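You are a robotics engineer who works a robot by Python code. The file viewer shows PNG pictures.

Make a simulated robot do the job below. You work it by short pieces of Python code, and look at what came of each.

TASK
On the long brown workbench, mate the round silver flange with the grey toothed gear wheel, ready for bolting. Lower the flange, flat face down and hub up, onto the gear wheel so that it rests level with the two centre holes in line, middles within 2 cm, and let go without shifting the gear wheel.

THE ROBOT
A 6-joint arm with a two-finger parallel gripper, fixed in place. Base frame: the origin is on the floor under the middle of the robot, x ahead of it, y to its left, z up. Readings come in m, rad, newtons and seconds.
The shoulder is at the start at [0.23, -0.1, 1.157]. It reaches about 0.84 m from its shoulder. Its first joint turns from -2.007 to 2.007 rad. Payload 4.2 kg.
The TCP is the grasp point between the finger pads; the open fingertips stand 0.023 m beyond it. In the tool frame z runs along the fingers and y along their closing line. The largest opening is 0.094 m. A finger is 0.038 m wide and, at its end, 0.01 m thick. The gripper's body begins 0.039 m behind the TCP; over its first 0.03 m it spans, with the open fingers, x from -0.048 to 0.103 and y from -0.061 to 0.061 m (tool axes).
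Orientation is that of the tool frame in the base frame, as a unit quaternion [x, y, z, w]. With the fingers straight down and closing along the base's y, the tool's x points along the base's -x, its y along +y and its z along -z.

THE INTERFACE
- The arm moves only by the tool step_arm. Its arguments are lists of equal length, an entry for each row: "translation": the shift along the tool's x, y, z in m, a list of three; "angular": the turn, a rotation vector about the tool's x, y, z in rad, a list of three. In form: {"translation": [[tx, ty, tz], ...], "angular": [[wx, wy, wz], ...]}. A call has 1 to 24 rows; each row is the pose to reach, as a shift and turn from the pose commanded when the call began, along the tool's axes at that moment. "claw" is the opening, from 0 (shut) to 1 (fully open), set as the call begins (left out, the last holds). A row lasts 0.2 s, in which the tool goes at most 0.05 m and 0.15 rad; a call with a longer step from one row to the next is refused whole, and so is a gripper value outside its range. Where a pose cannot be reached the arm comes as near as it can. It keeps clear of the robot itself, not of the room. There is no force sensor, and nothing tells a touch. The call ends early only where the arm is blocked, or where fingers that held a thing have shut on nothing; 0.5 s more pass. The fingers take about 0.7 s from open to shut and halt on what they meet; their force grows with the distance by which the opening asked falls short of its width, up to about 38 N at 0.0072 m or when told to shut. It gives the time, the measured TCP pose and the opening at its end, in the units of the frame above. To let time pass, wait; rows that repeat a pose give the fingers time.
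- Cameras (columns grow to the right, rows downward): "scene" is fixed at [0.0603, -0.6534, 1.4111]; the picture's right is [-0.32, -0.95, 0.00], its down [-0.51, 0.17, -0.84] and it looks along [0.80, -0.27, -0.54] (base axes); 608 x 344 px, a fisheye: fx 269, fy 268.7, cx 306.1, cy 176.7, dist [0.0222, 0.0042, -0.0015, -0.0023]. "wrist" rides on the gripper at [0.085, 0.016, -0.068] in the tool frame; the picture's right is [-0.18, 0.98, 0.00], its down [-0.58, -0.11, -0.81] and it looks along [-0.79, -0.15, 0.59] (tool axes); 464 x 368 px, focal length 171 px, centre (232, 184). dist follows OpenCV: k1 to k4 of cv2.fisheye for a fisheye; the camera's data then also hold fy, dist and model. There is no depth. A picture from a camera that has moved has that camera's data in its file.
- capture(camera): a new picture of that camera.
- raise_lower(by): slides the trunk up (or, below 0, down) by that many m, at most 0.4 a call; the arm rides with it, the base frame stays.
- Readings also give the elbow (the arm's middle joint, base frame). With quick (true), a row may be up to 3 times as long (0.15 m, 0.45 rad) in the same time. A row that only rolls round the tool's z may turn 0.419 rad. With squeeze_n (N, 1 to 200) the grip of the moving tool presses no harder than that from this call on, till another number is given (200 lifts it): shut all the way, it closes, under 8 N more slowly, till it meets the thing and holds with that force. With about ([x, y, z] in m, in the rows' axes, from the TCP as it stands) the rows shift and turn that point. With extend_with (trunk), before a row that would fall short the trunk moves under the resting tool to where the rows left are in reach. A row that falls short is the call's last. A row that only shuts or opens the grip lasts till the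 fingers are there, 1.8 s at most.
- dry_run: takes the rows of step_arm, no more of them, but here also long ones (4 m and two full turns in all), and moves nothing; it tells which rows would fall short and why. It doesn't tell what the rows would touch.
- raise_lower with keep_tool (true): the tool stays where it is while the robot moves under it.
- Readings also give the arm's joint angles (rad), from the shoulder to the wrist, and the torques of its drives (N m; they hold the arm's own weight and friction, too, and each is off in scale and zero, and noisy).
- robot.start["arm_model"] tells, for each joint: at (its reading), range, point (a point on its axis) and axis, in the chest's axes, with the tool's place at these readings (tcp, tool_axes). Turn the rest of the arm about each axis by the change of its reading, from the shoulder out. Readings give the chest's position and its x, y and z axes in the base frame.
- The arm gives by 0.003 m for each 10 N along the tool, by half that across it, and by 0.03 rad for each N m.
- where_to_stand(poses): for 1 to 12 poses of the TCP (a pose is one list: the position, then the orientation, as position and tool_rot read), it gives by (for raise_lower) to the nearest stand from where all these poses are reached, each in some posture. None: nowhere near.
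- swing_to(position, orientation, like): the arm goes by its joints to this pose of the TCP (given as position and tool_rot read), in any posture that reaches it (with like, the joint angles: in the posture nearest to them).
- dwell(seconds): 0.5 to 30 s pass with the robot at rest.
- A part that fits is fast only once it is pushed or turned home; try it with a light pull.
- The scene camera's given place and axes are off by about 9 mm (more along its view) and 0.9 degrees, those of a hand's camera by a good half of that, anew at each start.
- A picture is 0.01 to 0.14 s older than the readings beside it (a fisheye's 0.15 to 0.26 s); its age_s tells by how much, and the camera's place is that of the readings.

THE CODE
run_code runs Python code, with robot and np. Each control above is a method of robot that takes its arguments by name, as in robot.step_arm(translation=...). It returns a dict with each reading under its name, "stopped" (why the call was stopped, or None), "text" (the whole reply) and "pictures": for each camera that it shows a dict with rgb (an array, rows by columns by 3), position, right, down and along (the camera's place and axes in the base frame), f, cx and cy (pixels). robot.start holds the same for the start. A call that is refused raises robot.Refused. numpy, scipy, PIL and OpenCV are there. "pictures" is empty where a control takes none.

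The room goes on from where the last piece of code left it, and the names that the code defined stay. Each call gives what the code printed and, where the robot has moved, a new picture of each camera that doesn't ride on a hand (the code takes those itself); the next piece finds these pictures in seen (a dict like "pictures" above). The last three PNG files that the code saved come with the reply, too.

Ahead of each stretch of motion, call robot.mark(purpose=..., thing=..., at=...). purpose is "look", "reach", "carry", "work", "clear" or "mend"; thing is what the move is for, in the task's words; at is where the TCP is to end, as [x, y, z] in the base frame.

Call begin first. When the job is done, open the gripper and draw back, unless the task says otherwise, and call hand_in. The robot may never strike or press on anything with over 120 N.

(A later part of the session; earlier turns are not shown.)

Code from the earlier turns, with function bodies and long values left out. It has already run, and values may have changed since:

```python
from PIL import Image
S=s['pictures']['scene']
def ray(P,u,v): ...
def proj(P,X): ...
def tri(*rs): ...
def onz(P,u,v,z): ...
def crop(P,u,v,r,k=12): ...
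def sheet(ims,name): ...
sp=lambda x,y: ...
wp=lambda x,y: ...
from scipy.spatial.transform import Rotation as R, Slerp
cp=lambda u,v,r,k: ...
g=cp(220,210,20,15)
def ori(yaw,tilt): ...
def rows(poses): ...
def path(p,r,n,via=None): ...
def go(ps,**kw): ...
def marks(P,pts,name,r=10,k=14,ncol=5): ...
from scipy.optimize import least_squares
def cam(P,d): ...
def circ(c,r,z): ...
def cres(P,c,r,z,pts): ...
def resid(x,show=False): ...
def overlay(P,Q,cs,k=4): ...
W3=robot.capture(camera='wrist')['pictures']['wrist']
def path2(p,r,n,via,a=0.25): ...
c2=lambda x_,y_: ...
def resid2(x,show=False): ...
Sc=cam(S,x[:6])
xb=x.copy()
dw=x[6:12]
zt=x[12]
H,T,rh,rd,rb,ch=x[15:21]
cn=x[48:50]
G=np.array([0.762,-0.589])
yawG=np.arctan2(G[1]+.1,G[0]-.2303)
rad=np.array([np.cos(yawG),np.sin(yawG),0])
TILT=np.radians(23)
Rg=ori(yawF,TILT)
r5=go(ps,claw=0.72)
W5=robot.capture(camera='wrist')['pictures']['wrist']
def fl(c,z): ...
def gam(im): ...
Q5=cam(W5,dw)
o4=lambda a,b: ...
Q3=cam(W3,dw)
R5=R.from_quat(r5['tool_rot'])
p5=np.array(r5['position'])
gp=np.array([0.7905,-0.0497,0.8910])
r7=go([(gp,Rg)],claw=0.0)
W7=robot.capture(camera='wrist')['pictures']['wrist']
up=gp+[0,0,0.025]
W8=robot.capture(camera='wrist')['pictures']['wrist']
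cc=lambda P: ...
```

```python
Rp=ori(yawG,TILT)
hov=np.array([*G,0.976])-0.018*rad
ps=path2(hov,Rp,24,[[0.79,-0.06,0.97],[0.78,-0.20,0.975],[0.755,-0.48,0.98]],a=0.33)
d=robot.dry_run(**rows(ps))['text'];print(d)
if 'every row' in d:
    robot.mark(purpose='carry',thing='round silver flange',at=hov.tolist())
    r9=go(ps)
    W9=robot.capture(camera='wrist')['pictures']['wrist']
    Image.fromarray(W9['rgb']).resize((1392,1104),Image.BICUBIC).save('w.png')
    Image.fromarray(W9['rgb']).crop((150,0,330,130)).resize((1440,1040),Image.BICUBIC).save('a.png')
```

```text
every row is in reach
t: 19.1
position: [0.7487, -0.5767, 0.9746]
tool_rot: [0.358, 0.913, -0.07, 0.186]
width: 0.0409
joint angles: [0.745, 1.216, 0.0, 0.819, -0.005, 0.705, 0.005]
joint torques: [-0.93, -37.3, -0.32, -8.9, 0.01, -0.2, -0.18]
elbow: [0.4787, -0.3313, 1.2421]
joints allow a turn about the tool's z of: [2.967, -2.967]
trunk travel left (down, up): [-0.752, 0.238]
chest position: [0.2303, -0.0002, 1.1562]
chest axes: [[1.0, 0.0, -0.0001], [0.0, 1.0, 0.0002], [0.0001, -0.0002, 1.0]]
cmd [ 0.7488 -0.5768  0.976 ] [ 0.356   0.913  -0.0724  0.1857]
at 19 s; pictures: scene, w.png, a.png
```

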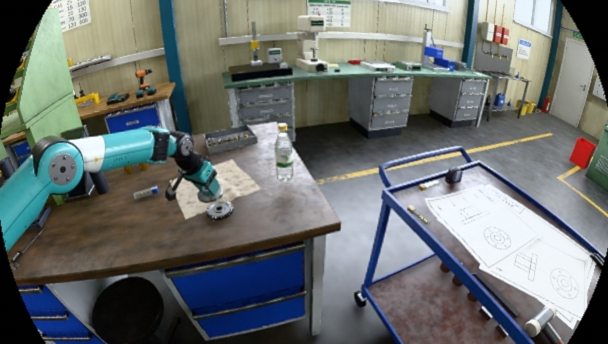

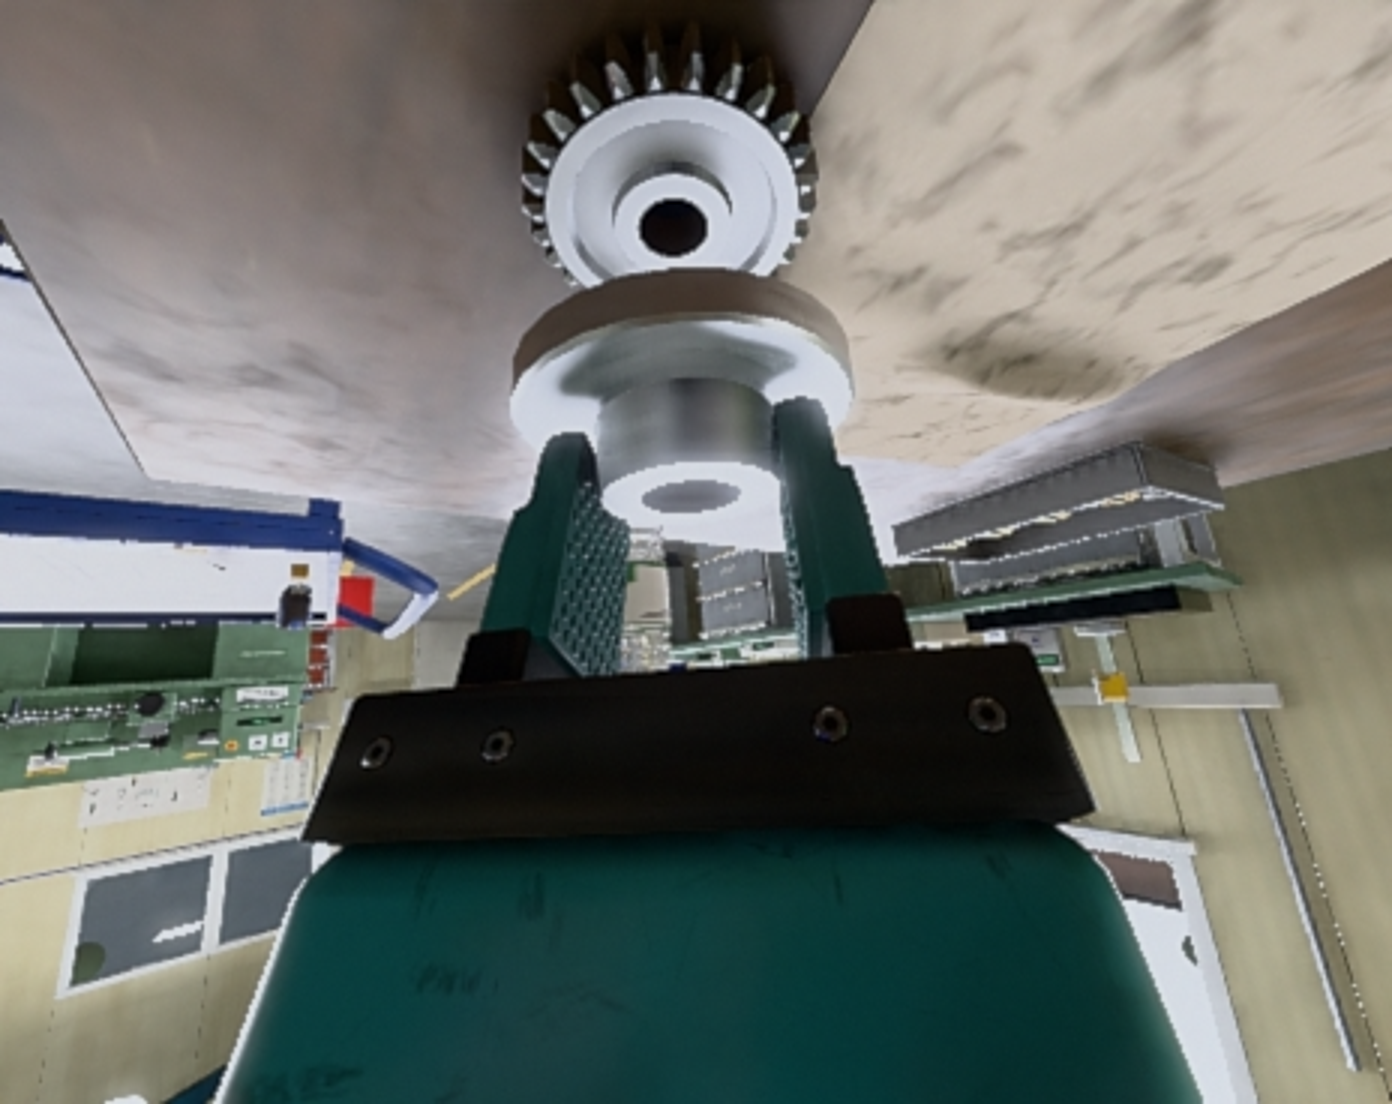

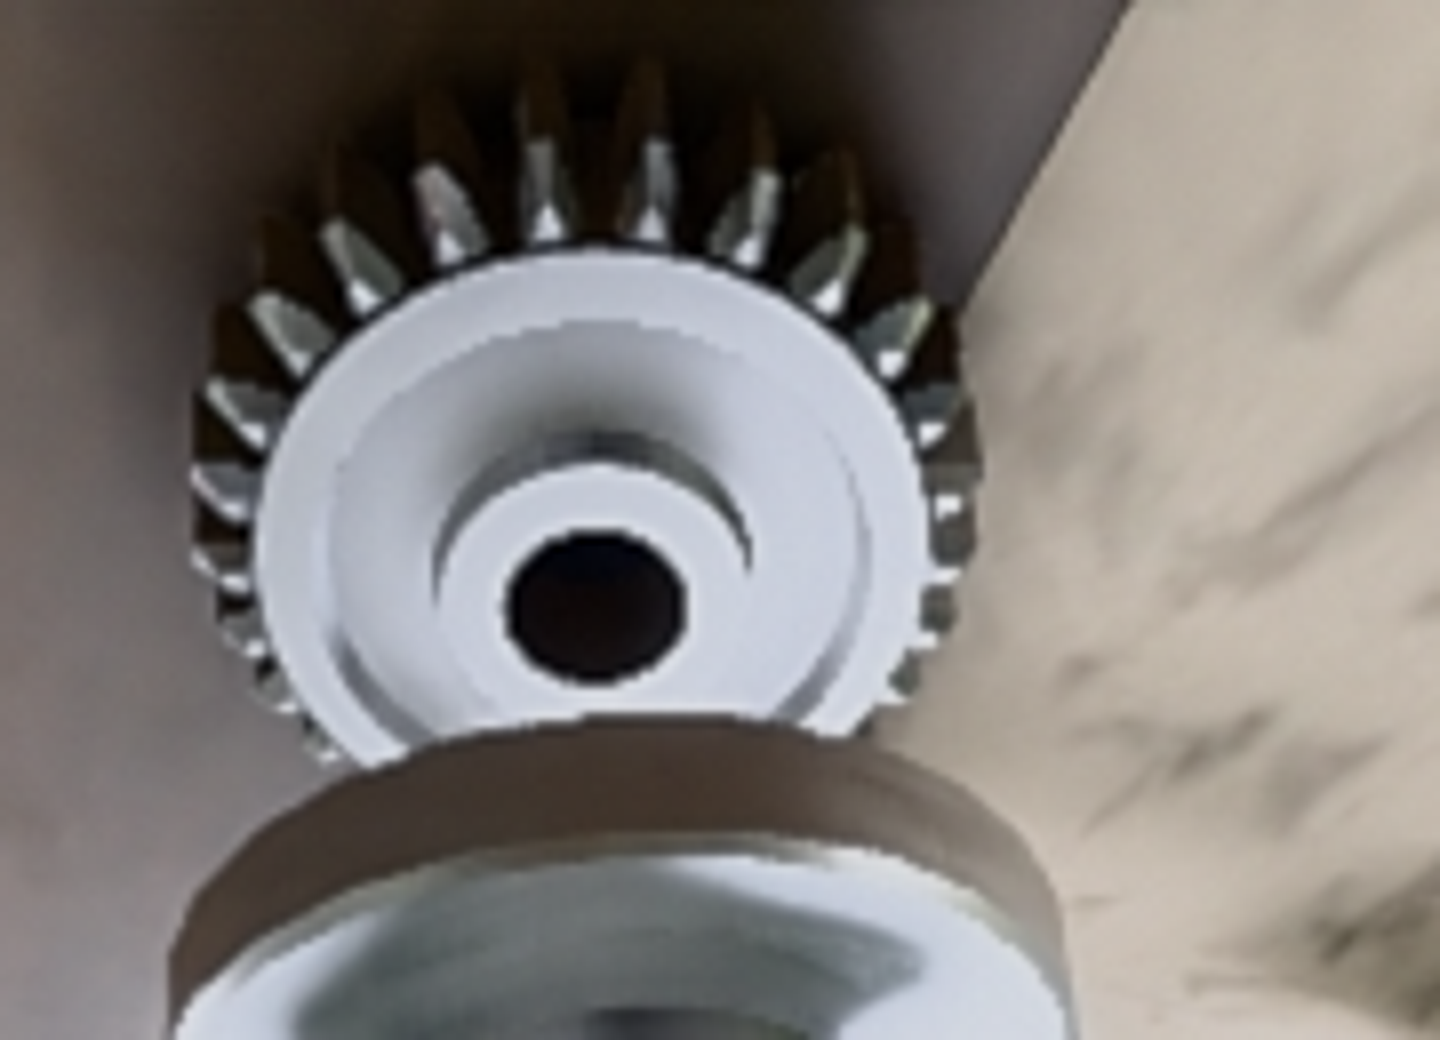

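```python
Q9=cam(W9,dw);c9=lambda a,b:(150+a/8-.5,b/8-.5)
EG={'bore':[(503,607),(530,551),(597,529),(665,550),(689,603),(660,664),(597,687),(530,664)],
'hub':[(440,590),(465,520),(520,478),(597,461),(675,477),(728,520),(750,580)],
'rim':[(256,560),(275,440),(335,350),(440,277),(597,248),(750,274),(855,345),(915,450),(927,560),(905,660),(860,725),(275,660),(330,740)],
'tipT':[(540,140),(660,140),(425,168),(770,172),(328,222),(858,230),(255,297),(925,302),(210,385),(195,470)],
'tipB':[(535,58),(652,58),(422,88),(765,90),(325,145),(852,150),(258,218),(915,222),(215,305)]}
def rg(v):
    c=v[:2];hh,hr,ht,r_b,r_h,r_r,r_t,hb=v[2:]
    return np.r_[np.concatenate([cres(Q9,c,r_,zt+h,[c9(*p) for p in EG[k]])/.7 for k,r_,h in[('bore',r_b,hh),('hub',r_h,hh),('rim',r_r,hr),('tipT',r_t,ht),('tipB',r_t,hb)]]),
      (proj(Sc,[*c,zt+hh])[0]-g(287,275))/.7,(hb-(hr-ht))/.003]
sg=least_squares(rg,[*G,.02,.018,.012,.01,.018,.04,.047,.002],x_scale=.01);print(sg.x,np.sqrt(np.diag(np.linalg.inv(sg.jac.T@sg.jac))),np.round(sg.fun,1))
# flange in hand, from the picture at the grip (still on the bench)
c7=lambda a,b:(155+a/5-.5,70+b/5-.5)
Q7=cam(W7,dw)
E7={'bore':[(295,485),(330,460),(390,451),(440,457),(459,470),(420,494),(360,503),(315,498)],'disc':[(85,290),(150,235),(250,187),(380,167),(500,178),(590,215),(640,265)]}
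sf=least_squares(lambda c:np.r_[cres(Q7,c,rb,zt+H,[c7(*p) for p in E7['bore']]),cres(Q7,c,rd,zt+T-ch,[c7(*p) for p in E7['disc']])],cn,x_scale=.01)
print(sf.x,np.round(sf.fun,1));off=Rg.inv().apply(np.r_[sf.x,zt]-r7['position']);print(off,Rp.apply(off))
Image.fromarray(W9['rgb']).crop((165,0,285,70)).resize((1440,840),Image.BICUBIC).point(lambda v:int(255*(v/255)**.45)).save('a.png')
```

```text
[ 0.763  -0.592   0.0193  0.0195  0.0156  0.0106  0.0179  0.0377  0.0434
  0.0062] [0.0012 0.0014 0.0019 0.0019 0.0019 0.0003 0.0004 0.0006 0.0008 0.002 ] [-0.1  0.1 -0.4  0.1 -0.   0.3  0.3 -0.1 -0.4  0.4  0.3  0.1  0.1 -0.1
 -0.4 -1.1 -0.   0.4  0.6 -0.4  0.3  0.3 -0.5 -0.6  0.8  0.8 -0.3 -0.2
 -0.4 -0.3  0.1 -0.2  0.7 -0.6  0.8 -0.3  0.4 -0.3 -0.6 -0.2 -0.3  0.5
  0.2  0.3  0.1  0.5 -0.3  1.  -1.   0.8]
[ 0.7946 -0.0485] [-0.2  0.5  0.5  0.5  0.2 -1.8 -1.5 -1.5 -0.3 -1.2  0.1  0.3  0.1 -0.8
 -1.2]
[0.012  0.0005 0.0384] [ 0.0033 -0.0022 -0.04  ]
at 19 s; pictures: a.png
```

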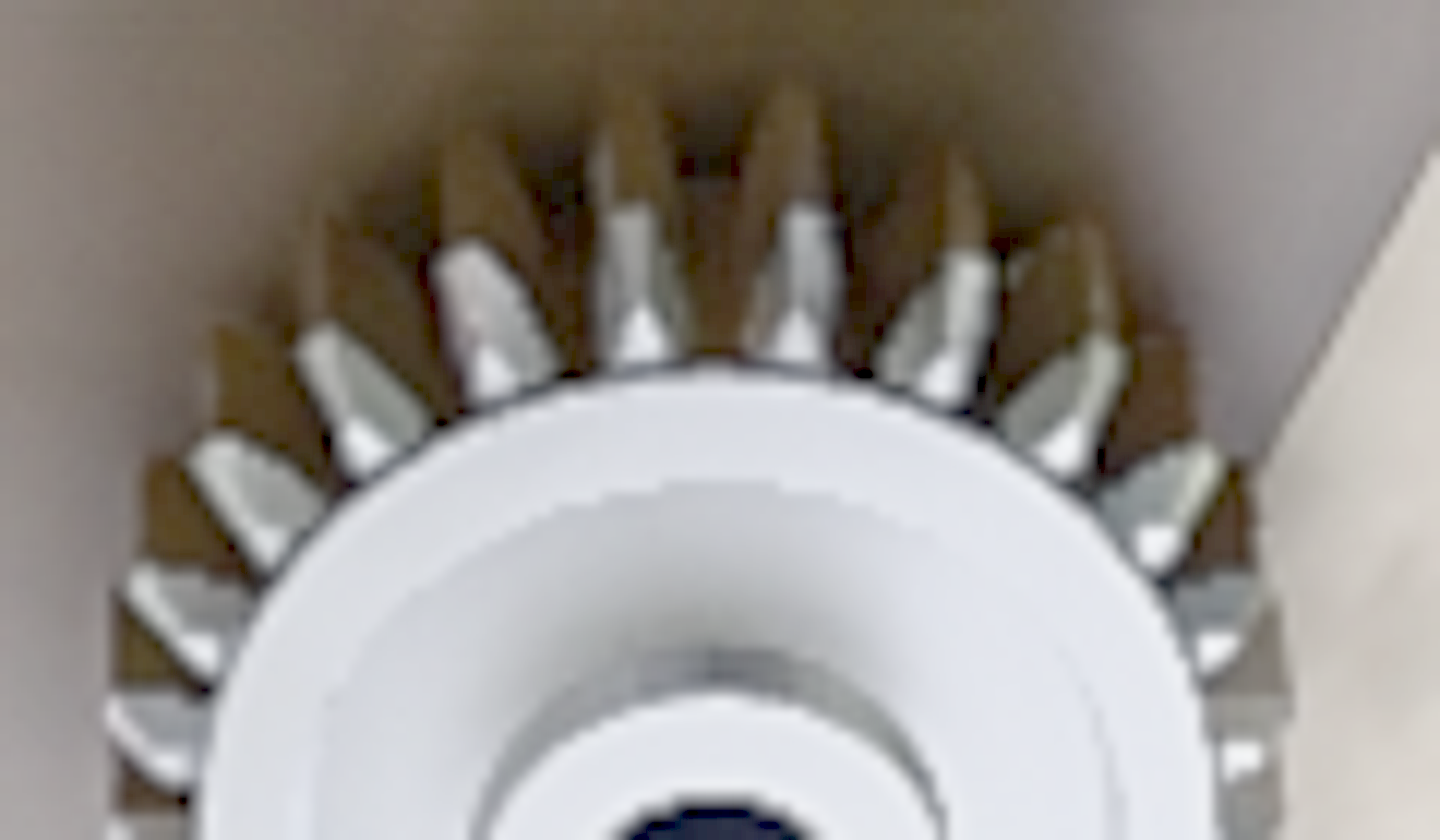

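```python
G=sg.x[:2].copy()
tp=np.r_[G,zt+0.0188]-Rp.apply(off);pp=tp+[0,0,0.014]
ps=path(pp,Rp,8,via=[[pp[0],pp[1],0.95]])
d=robot.dry_run(**rows(ps+[(tp-[0,0,.003],Rp)]))['text'];print(tp,d)
if 'every row' in d:
    robot.mark(purpose='carry',thing='round silver flange',at=tp.tolist())
    r10=go(ps)
    W10=robot.capture(camera='wrist')['pictures']['wrist'];Q10=cam(W10,dw)
    v=sg.x
    im=overlay(W10,Q10,[(G,v[7],zt+v[3]),(G,v[8],zt+v[4]),(G,v[8],zt+v[9])],k=8)
    gam(im[20*8:150*8,140*8:320*8]).save('a.png')
```

```text
[ 0.7598 -0.5897  0.9095] every row is in reach
t: 20.9
position: [0.7584, -0.5895, 0.9231]
tool_rot: [0.357, 0.912, -0.07, 0.187]
width: 0.0409
joint angles: [0.749, 1.419, 0.0, 0.555, -0.007, 0.768, 0.003]
joint torques: [-0.67, -38.38, -0.34, -9.18, -0.22, -0.21, -0.2]
elbow: [0.4892, -0.3373, 1.1726]
joints allow a turn about the tool's z of: [2.967, -2.967]
trunk travel left (down, up): [-0.752, 0.238]
chest position: [0.2303, -0.0002, 1.1562]
chest axes: [[1.0, 0.0, -0.0001], [0.0, 1.0, 0.0002], [0.0001, -0.0002, 1.0]]
cmd [ 0.7598 -0.5897  0.9235] [ 0.356   0.913  -0.0724  0.1857]
at 21 s; pictures: scene, a.png
```

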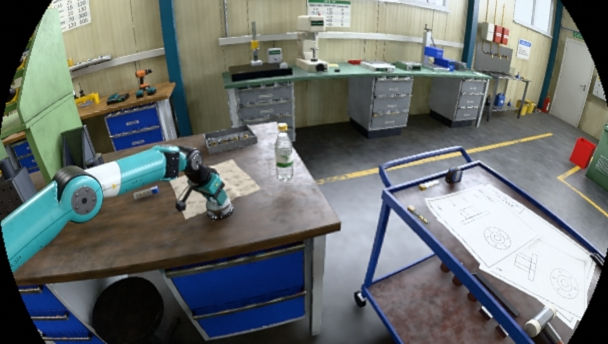

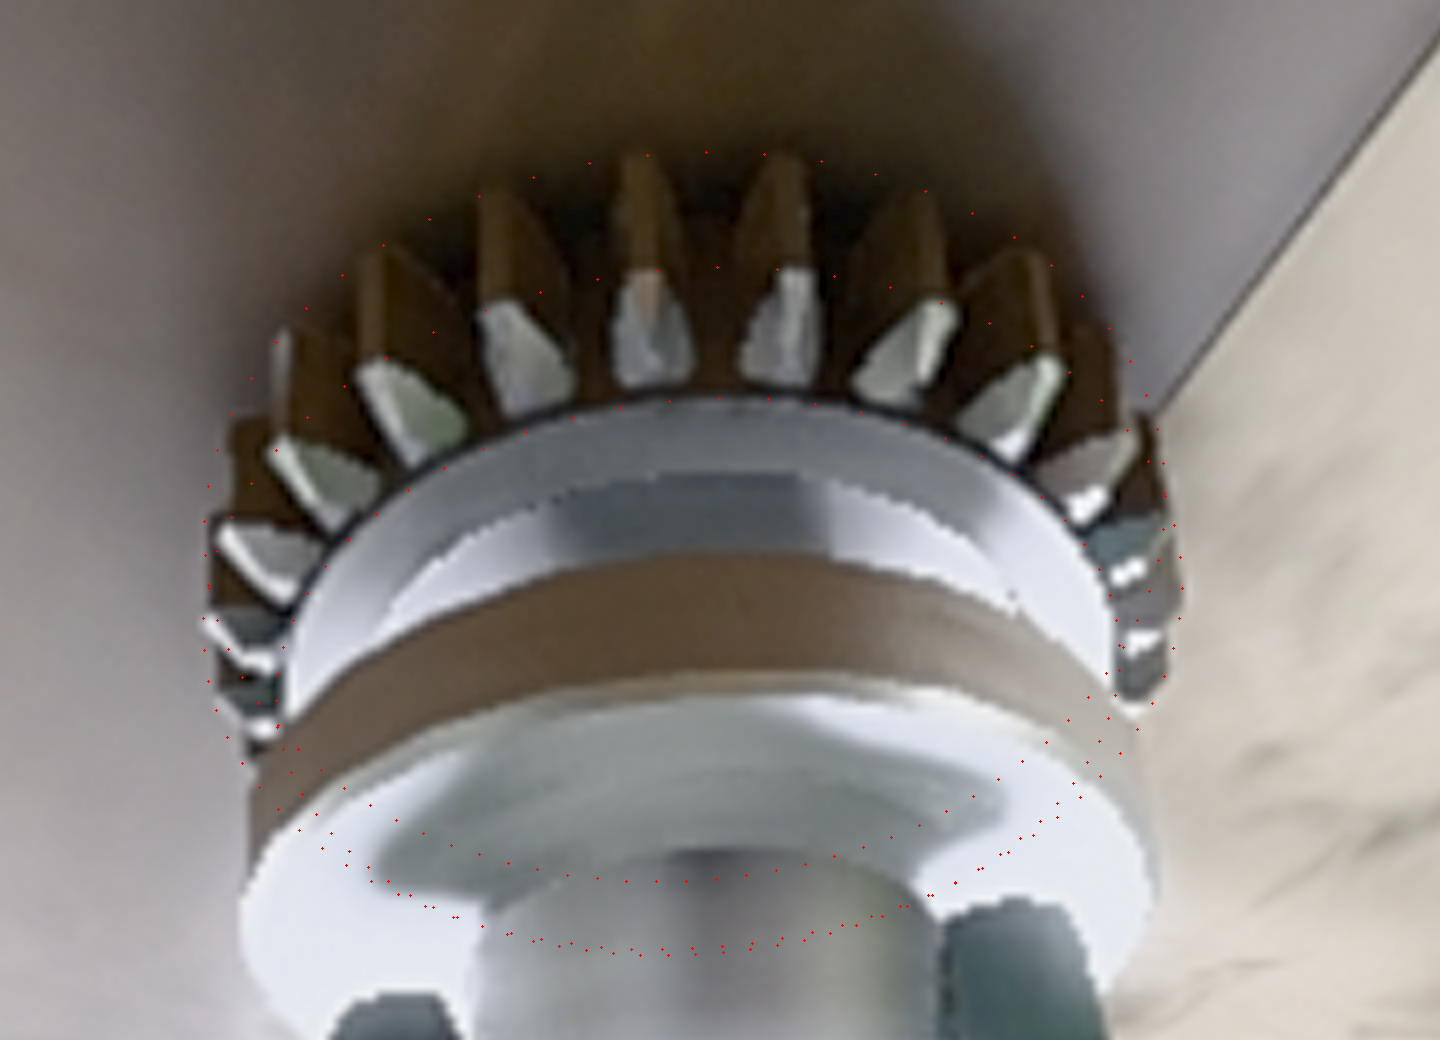

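```python
tp2=np.array([tp[0],tp[1],0.9090])
robot.mark(purpose='carry',thing='round silver flange',at=tp2.tolist())
r11=go(path(tp2,Rp,6))
W11=robot.capture(camera='wrist')['pictures']['wrist'];Q11=cam(W11,dw)
im=overlay(W11,Q11,[(G,v[8],zt+v[4])]+fl(G,zt+v[3]),k=8)
gam(im[55*8:185*8,140*8:320*8]).save('a.png')
```

```text
t: 22.4
position: [0.7581, -0.5893, 0.9085]
tool_rot: [0.357, 0.912, -0.07, 0.187]
width: 0.0409
joint angles: [0.749, 1.454, 0.0, 0.527, -0.007, 0.761, 0.003]
joint torques: [-0.99, -37.66, -0.28, -9.62, -0.11, -0.16, -0.22]
elbow: [0.4878, -0.3417, 1.162]
joints allow a turn about the tool's z of: [2.967, -2.967]
trunk travel left (down, up): [-0.752, 0.238]
chest position: [0.2303, -0.0002, 1.1562]
chest axes: [[1.0, 0.0, -0.0001], [0.0, 1.0, 0.0002], [0.0001, -0.0002, 1.0]]
cmd [ 0.7598 -0.5897  0.909 ] [ 0.356   0.913  -0.0724  0.1857]
at 22 s; pictures: scene, a.png
```

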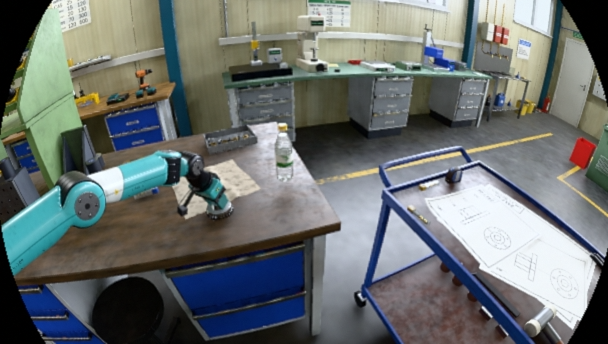

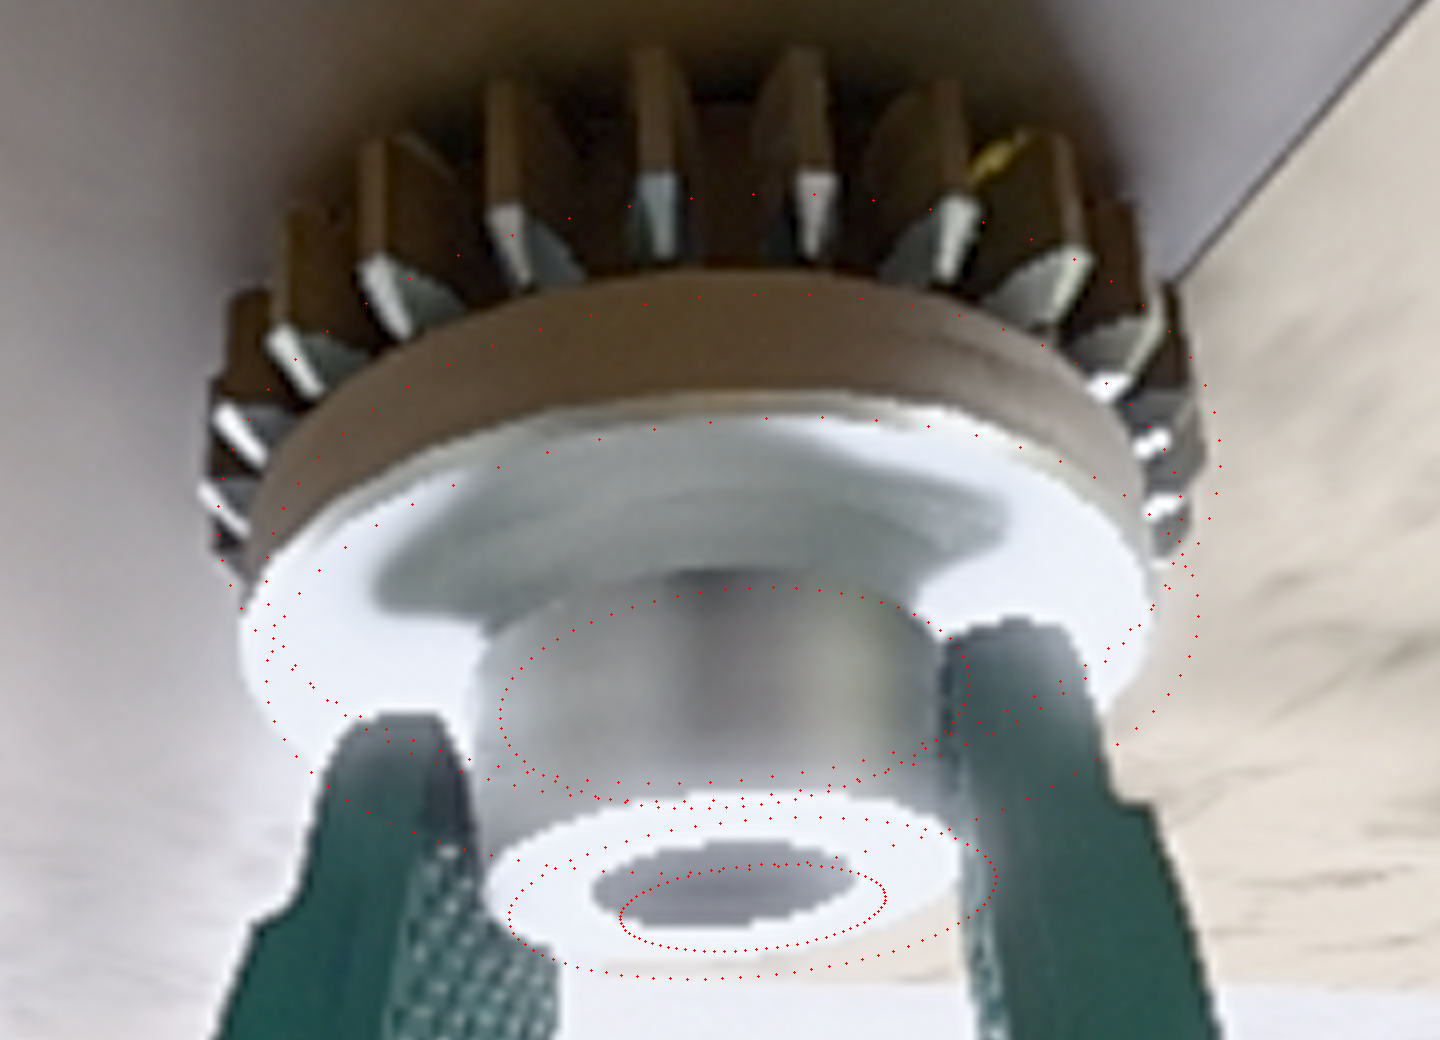

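```python
rr=robot.capture(camera='wrist');W12=rr['pictures']['wrist'];Q12=cam(W12,dw);print(W11['age_s'],W12['age_s'],W11['position'],W12['position'],rr['text'])
c11=lambda a,b:(140+a/8-.5,55+b/8-.5)
tips=[(657,172),(817,172),(507,205),(962,198),(375,258),(1080,250),(280,330),(222,408),(205,485)]
bot=[(300,460),(420,355),(560,292),(740,268),(900,282),(1030,335),(1120,420)]
for z in(-.002,-.001,0,.001):
    a=least_squares(lambda c:cres(Q11,c,v[8],zt+v[4]+z,[c11(*p) for p in tips]),G,x_scale=.01)
    print(z,a.x,np.round(a.fun,1))
print('flange',np.array(r11['position'])+R.from_quat(r11['tool_rot']).apply(off), 'gear top',zt+v[3])
gam(np.array(Image.fromarray(W12['rgb']).crop((140,55,320,185)).resize((1440,1040),Image.BICUBIC))).save('a.png')
sheet([crop(S,220,207,20,15),crop(seen['scene'],220,207,20,15)],'b.png')
```

```text
0.045 0.045 [ 0.6911 -0.5083  0.9374] [ 0.6911 -0.5083  0.9374] taken
-0.002 [ 0.762  -0.5927] [ 0.1 -0.2 -0.2 -0.   0.2  0.1  0.1  0.2 -0.4]
-0.001 [ 0.7615 -0.5919] [ 0.2 -0.2 -0.  -0.1  0.4 -0.2  0.2  0.1 -0.7]
0 [ 0.7611 -0.5911] [ 0.4 -0.1  0.2 -0.2  0.5 -0.5  0.2 -0.  -1. ]
0.001 [ 0.7606 -0.5903] [ 0.5 -0.   0.3 -0.3  0.7 -0.8  0.3 -0.1 -1.3]
flange [ 0.7615 -0.5914  0.8685] gear top 0.8701374022976811
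at 22 s; pictures: a.png, b.png
```

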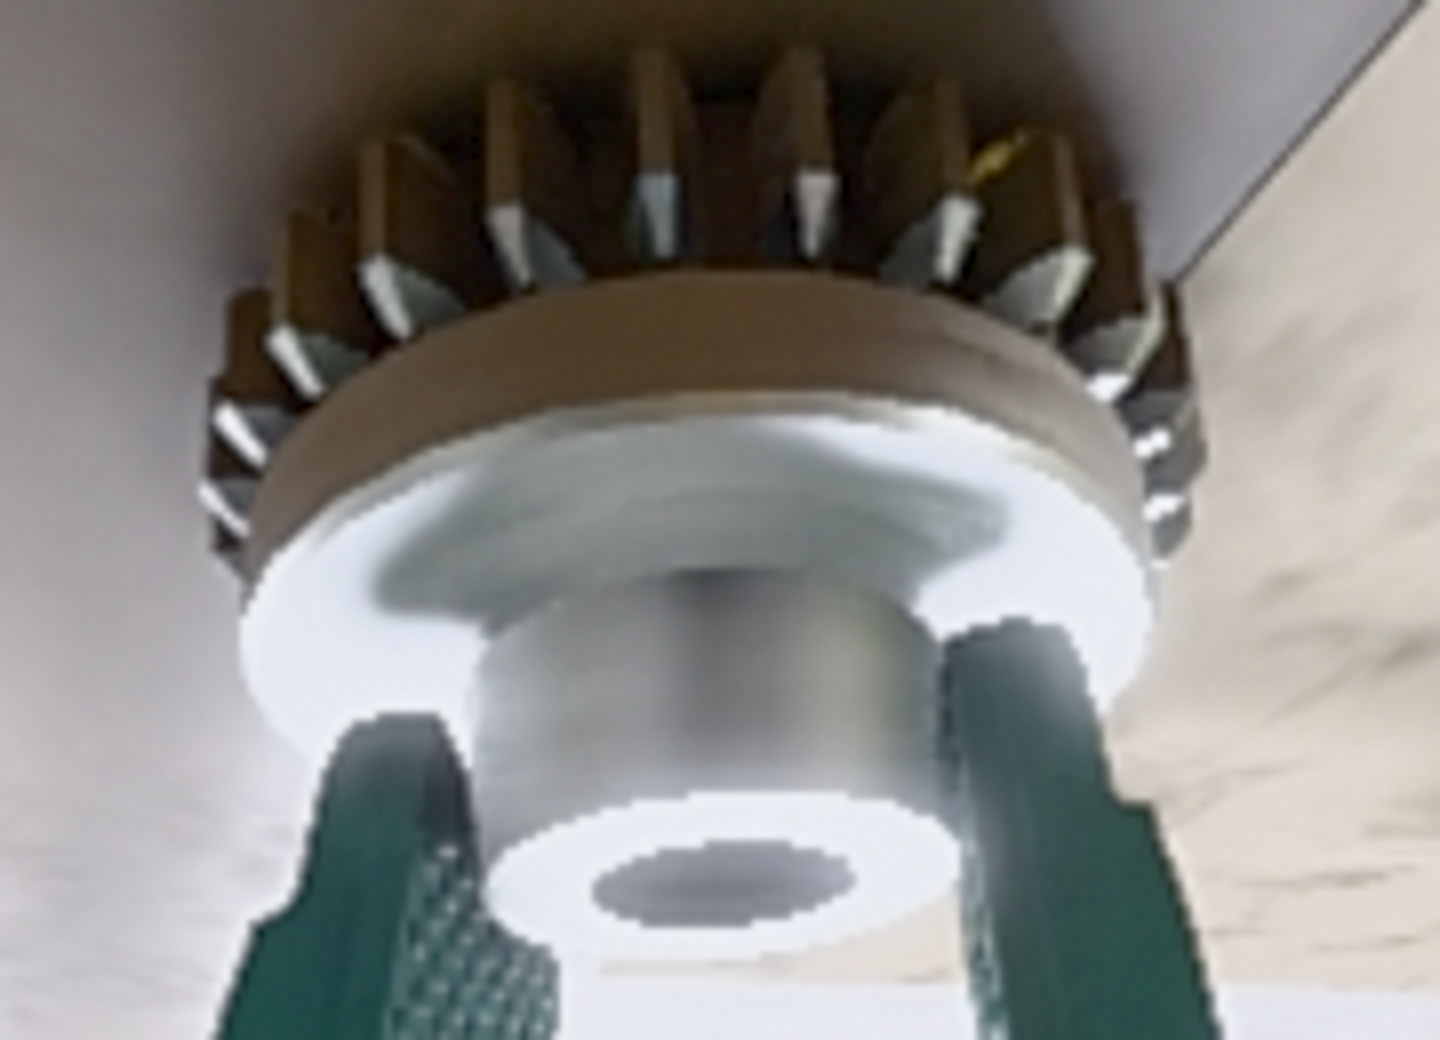

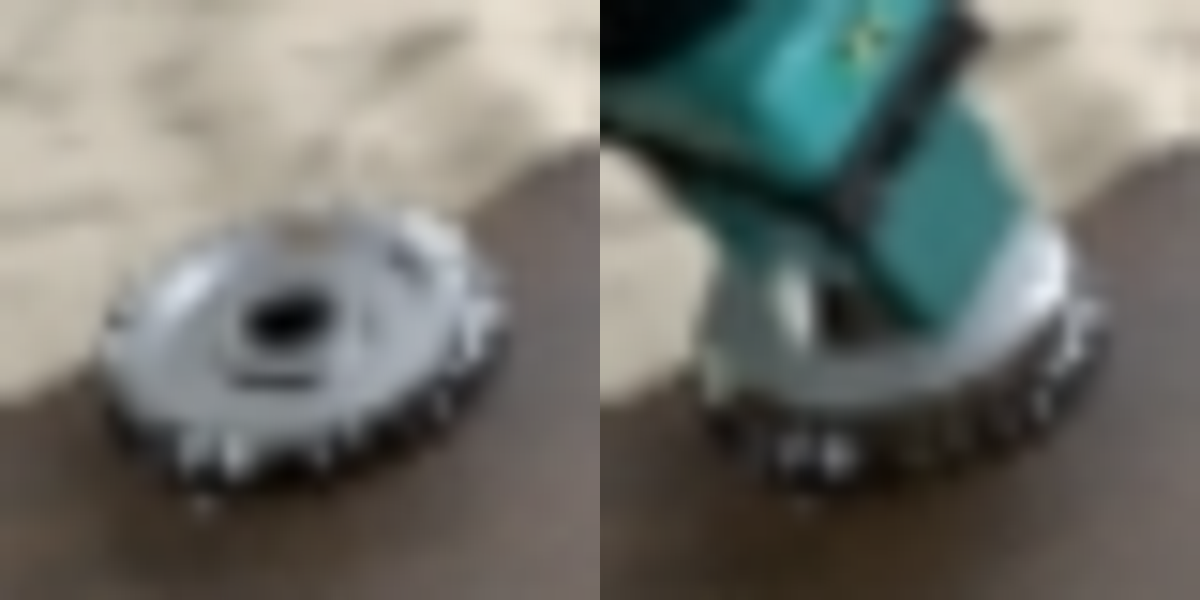

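```python
back=tp2-0.06*rad+[0,0,0.11]
robot.mark(purpose='clear',thing='round silver flange',at=back.tolist())
r13=go([(tp2,Rp)],claw=0.8)
if r13['width']>0.06:
    r14=go(path(back,Rp,8,via=[tp2-0.012*rad+[0,0,0.05]]))
W14=robot.capture(camera='wrist')['pictures']['wrist'];Q14=cam(W14,dw)
Image.fromarray(W14['rgb']).crop((160,10,300,140)).resize((1120,1040),Image.BICUBIC).save('a.png')
S14=robot.capture(camera='scene')['pictures']['scene']
sheet([crop(S,220,207,20,15),crop(S14,220,207,20,15)],'b.png')
```

```text
t: 22.9
position: [0.7582, -0.5895, 0.9085]
tool_rot: [0.357, 0.912, -0.07, 0.187]
width: 0.0751
joint angles: [0.749, 1.456, 0.0, 0.522, -0.007, 0.763, 0.003]
joint torques: [-0.9, -36.46, -0.36, -8.41, -0.11, -0.12, -0.21]
elbow: [0.4868, -0.3428, 1.1631]
joints allow a turn about the tool's z of: [2.967, -2.967]
trunk travel left (down, up): [-0.752, 0.238]
chest position: [0.2303, -0.0002, 1.1562]
chest axes: [[1.0, 0.0, -0.0001], [0.0, 1.0, 0.0001], [0.0001, -0.0001, 1.0]]
cmd [ 0.7598 -0.5897  0.909 ] [ 0.356   0.913  -0.0724  0.1857]
t: 24.9
position: [0.7143, -0.5489, 1.0186]
tool_rot: [0.357, 0.912, -0.07, 0.187]
width: 0.0751
joint angles: [0.75, 0.983, 0.0, 1.166, -0.007, 0.592, 0.002]
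joint torques: [-1.92, -32.12, -0.29, -7.89, -0.04, -0.01, -0.15]
elbow: [0.457, -0.3092, 1.3206]
joints allow a turn about the tool's z of: [2.967, -2.967]
trunk travel left (down, up): [-0.752, 0.238]
chest position: [0.2303, -0.0002, 1.1562]
chest axes: [[1.0, 0.0, -0.0001], [0.0, 1.0, 0.0002], [0.0001, -0.0002, 1.0]]
cmd [ 0.7156 -0.5491  1.019 ] [ 0.356   0.913  -0.0724  0.1857]
at 25 s; pictures: scene, a.png, b.png
```

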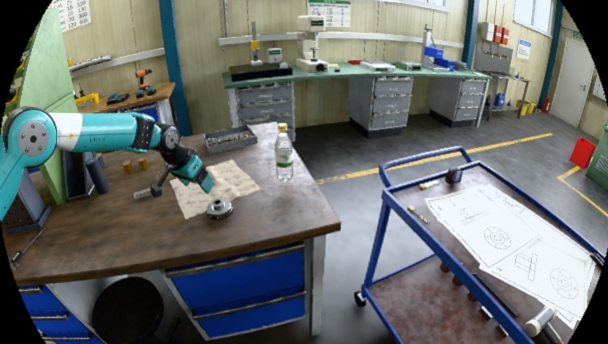

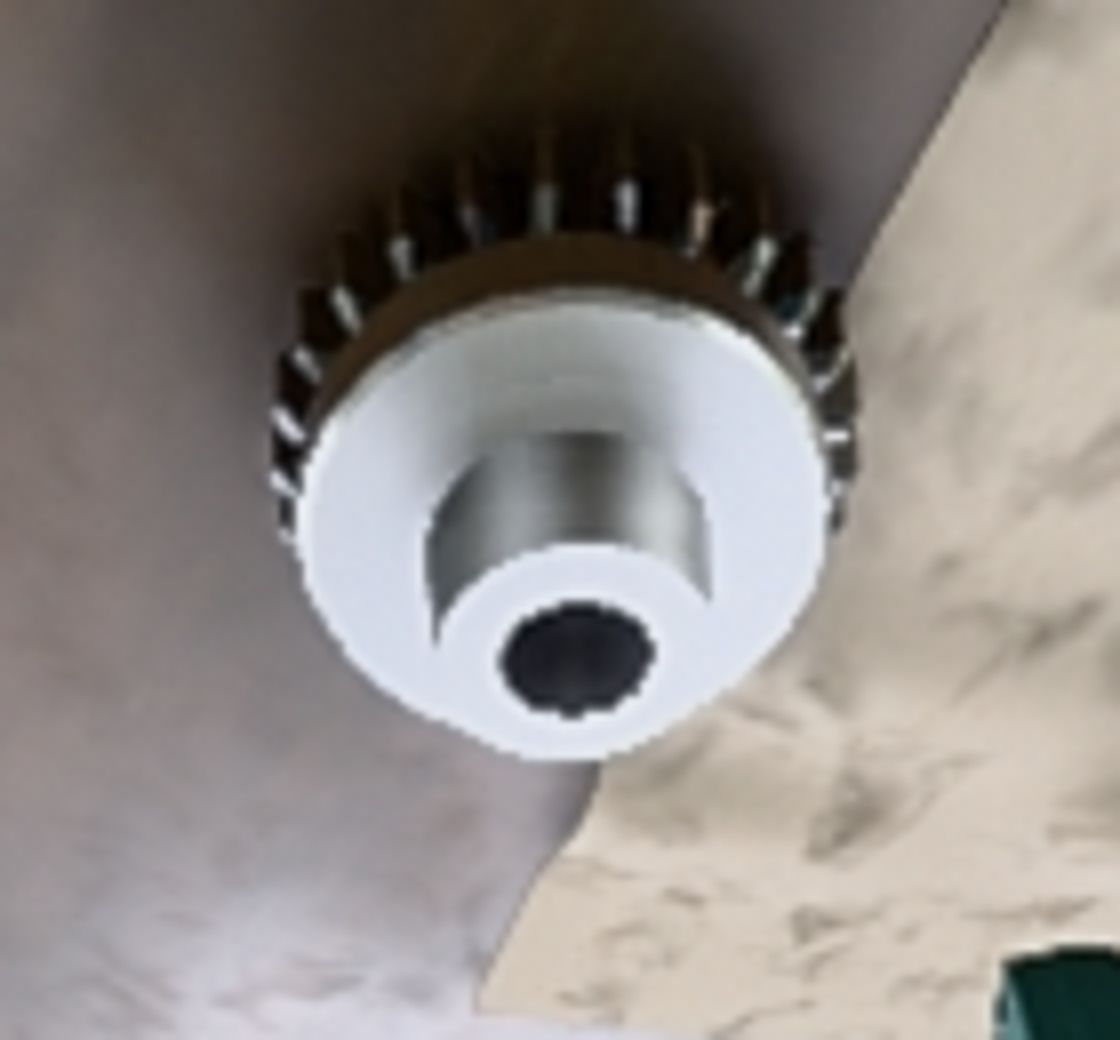

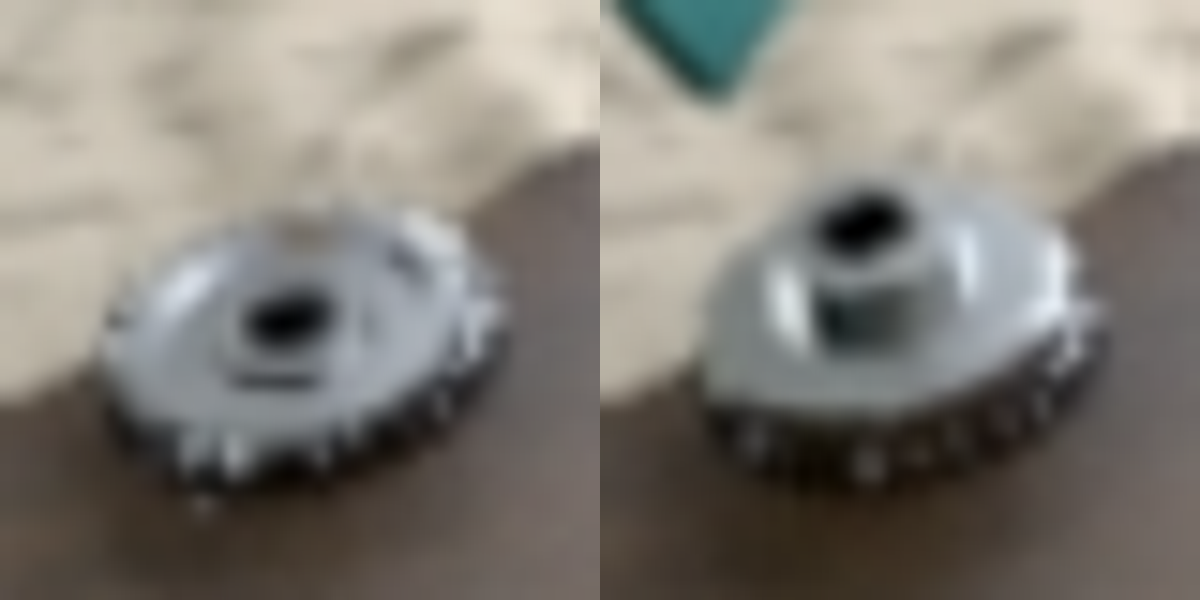

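```python
c14=lambda a,b:(160+a/8-.5,10+b/8-.5)
tips=[(545,182),(627,180),(470,203),(703,200),(398,238),(768,238),(337,290),(297,348),(277,412),(275,478)]
a=least_squares(lambda c:cres(Q14,c,v[8],zt+v[4]-.001,[c14(*p) for p in tips]),G,x_scale=.01)
b=least_squares(lambda c:cres(Q14,c,rd,zt+v[3]-.001+T,[c14(*p) for p in [(297,520),(330,410),(440,315),(585,287),(720,315),(805,400),(828,500),(790,620),(350,665)]]),G,x_scale=.01)
h=onz(Q14,*c14(578,661),zt+v[3]-.001+H)
print('gear',a.x,'was',G,'flange disc',b.x,'bore',h[:2],'offset',np.linalg.norm(a.x-b.x),np.linalg.norm(a.x-h[:2]))
sheet([Image.fromarray(P['rgb']).crop((0,100,350,300)).resize((875,500),Image.BICUBIC) for P in(S,S14)],'a.png')
```

```text
gear [ 0.763  -0.5912] was [ 0.763 -0.592] flange disc [ 0.7611 -0.5913] bore [ 0.7612 -0.5905] offset 0.00197464296589086 0.001951201202256311
at 25 s; pictures: a.png
```

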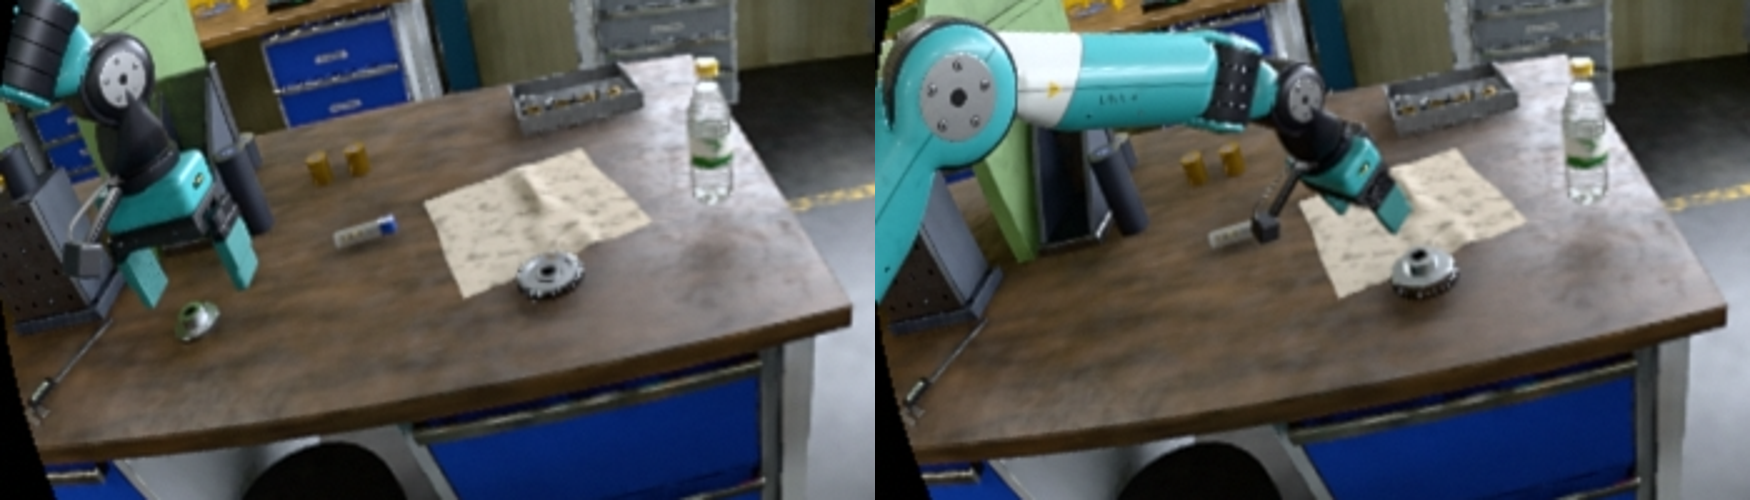

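Request:
hand_in()

```text
Handed in.
```

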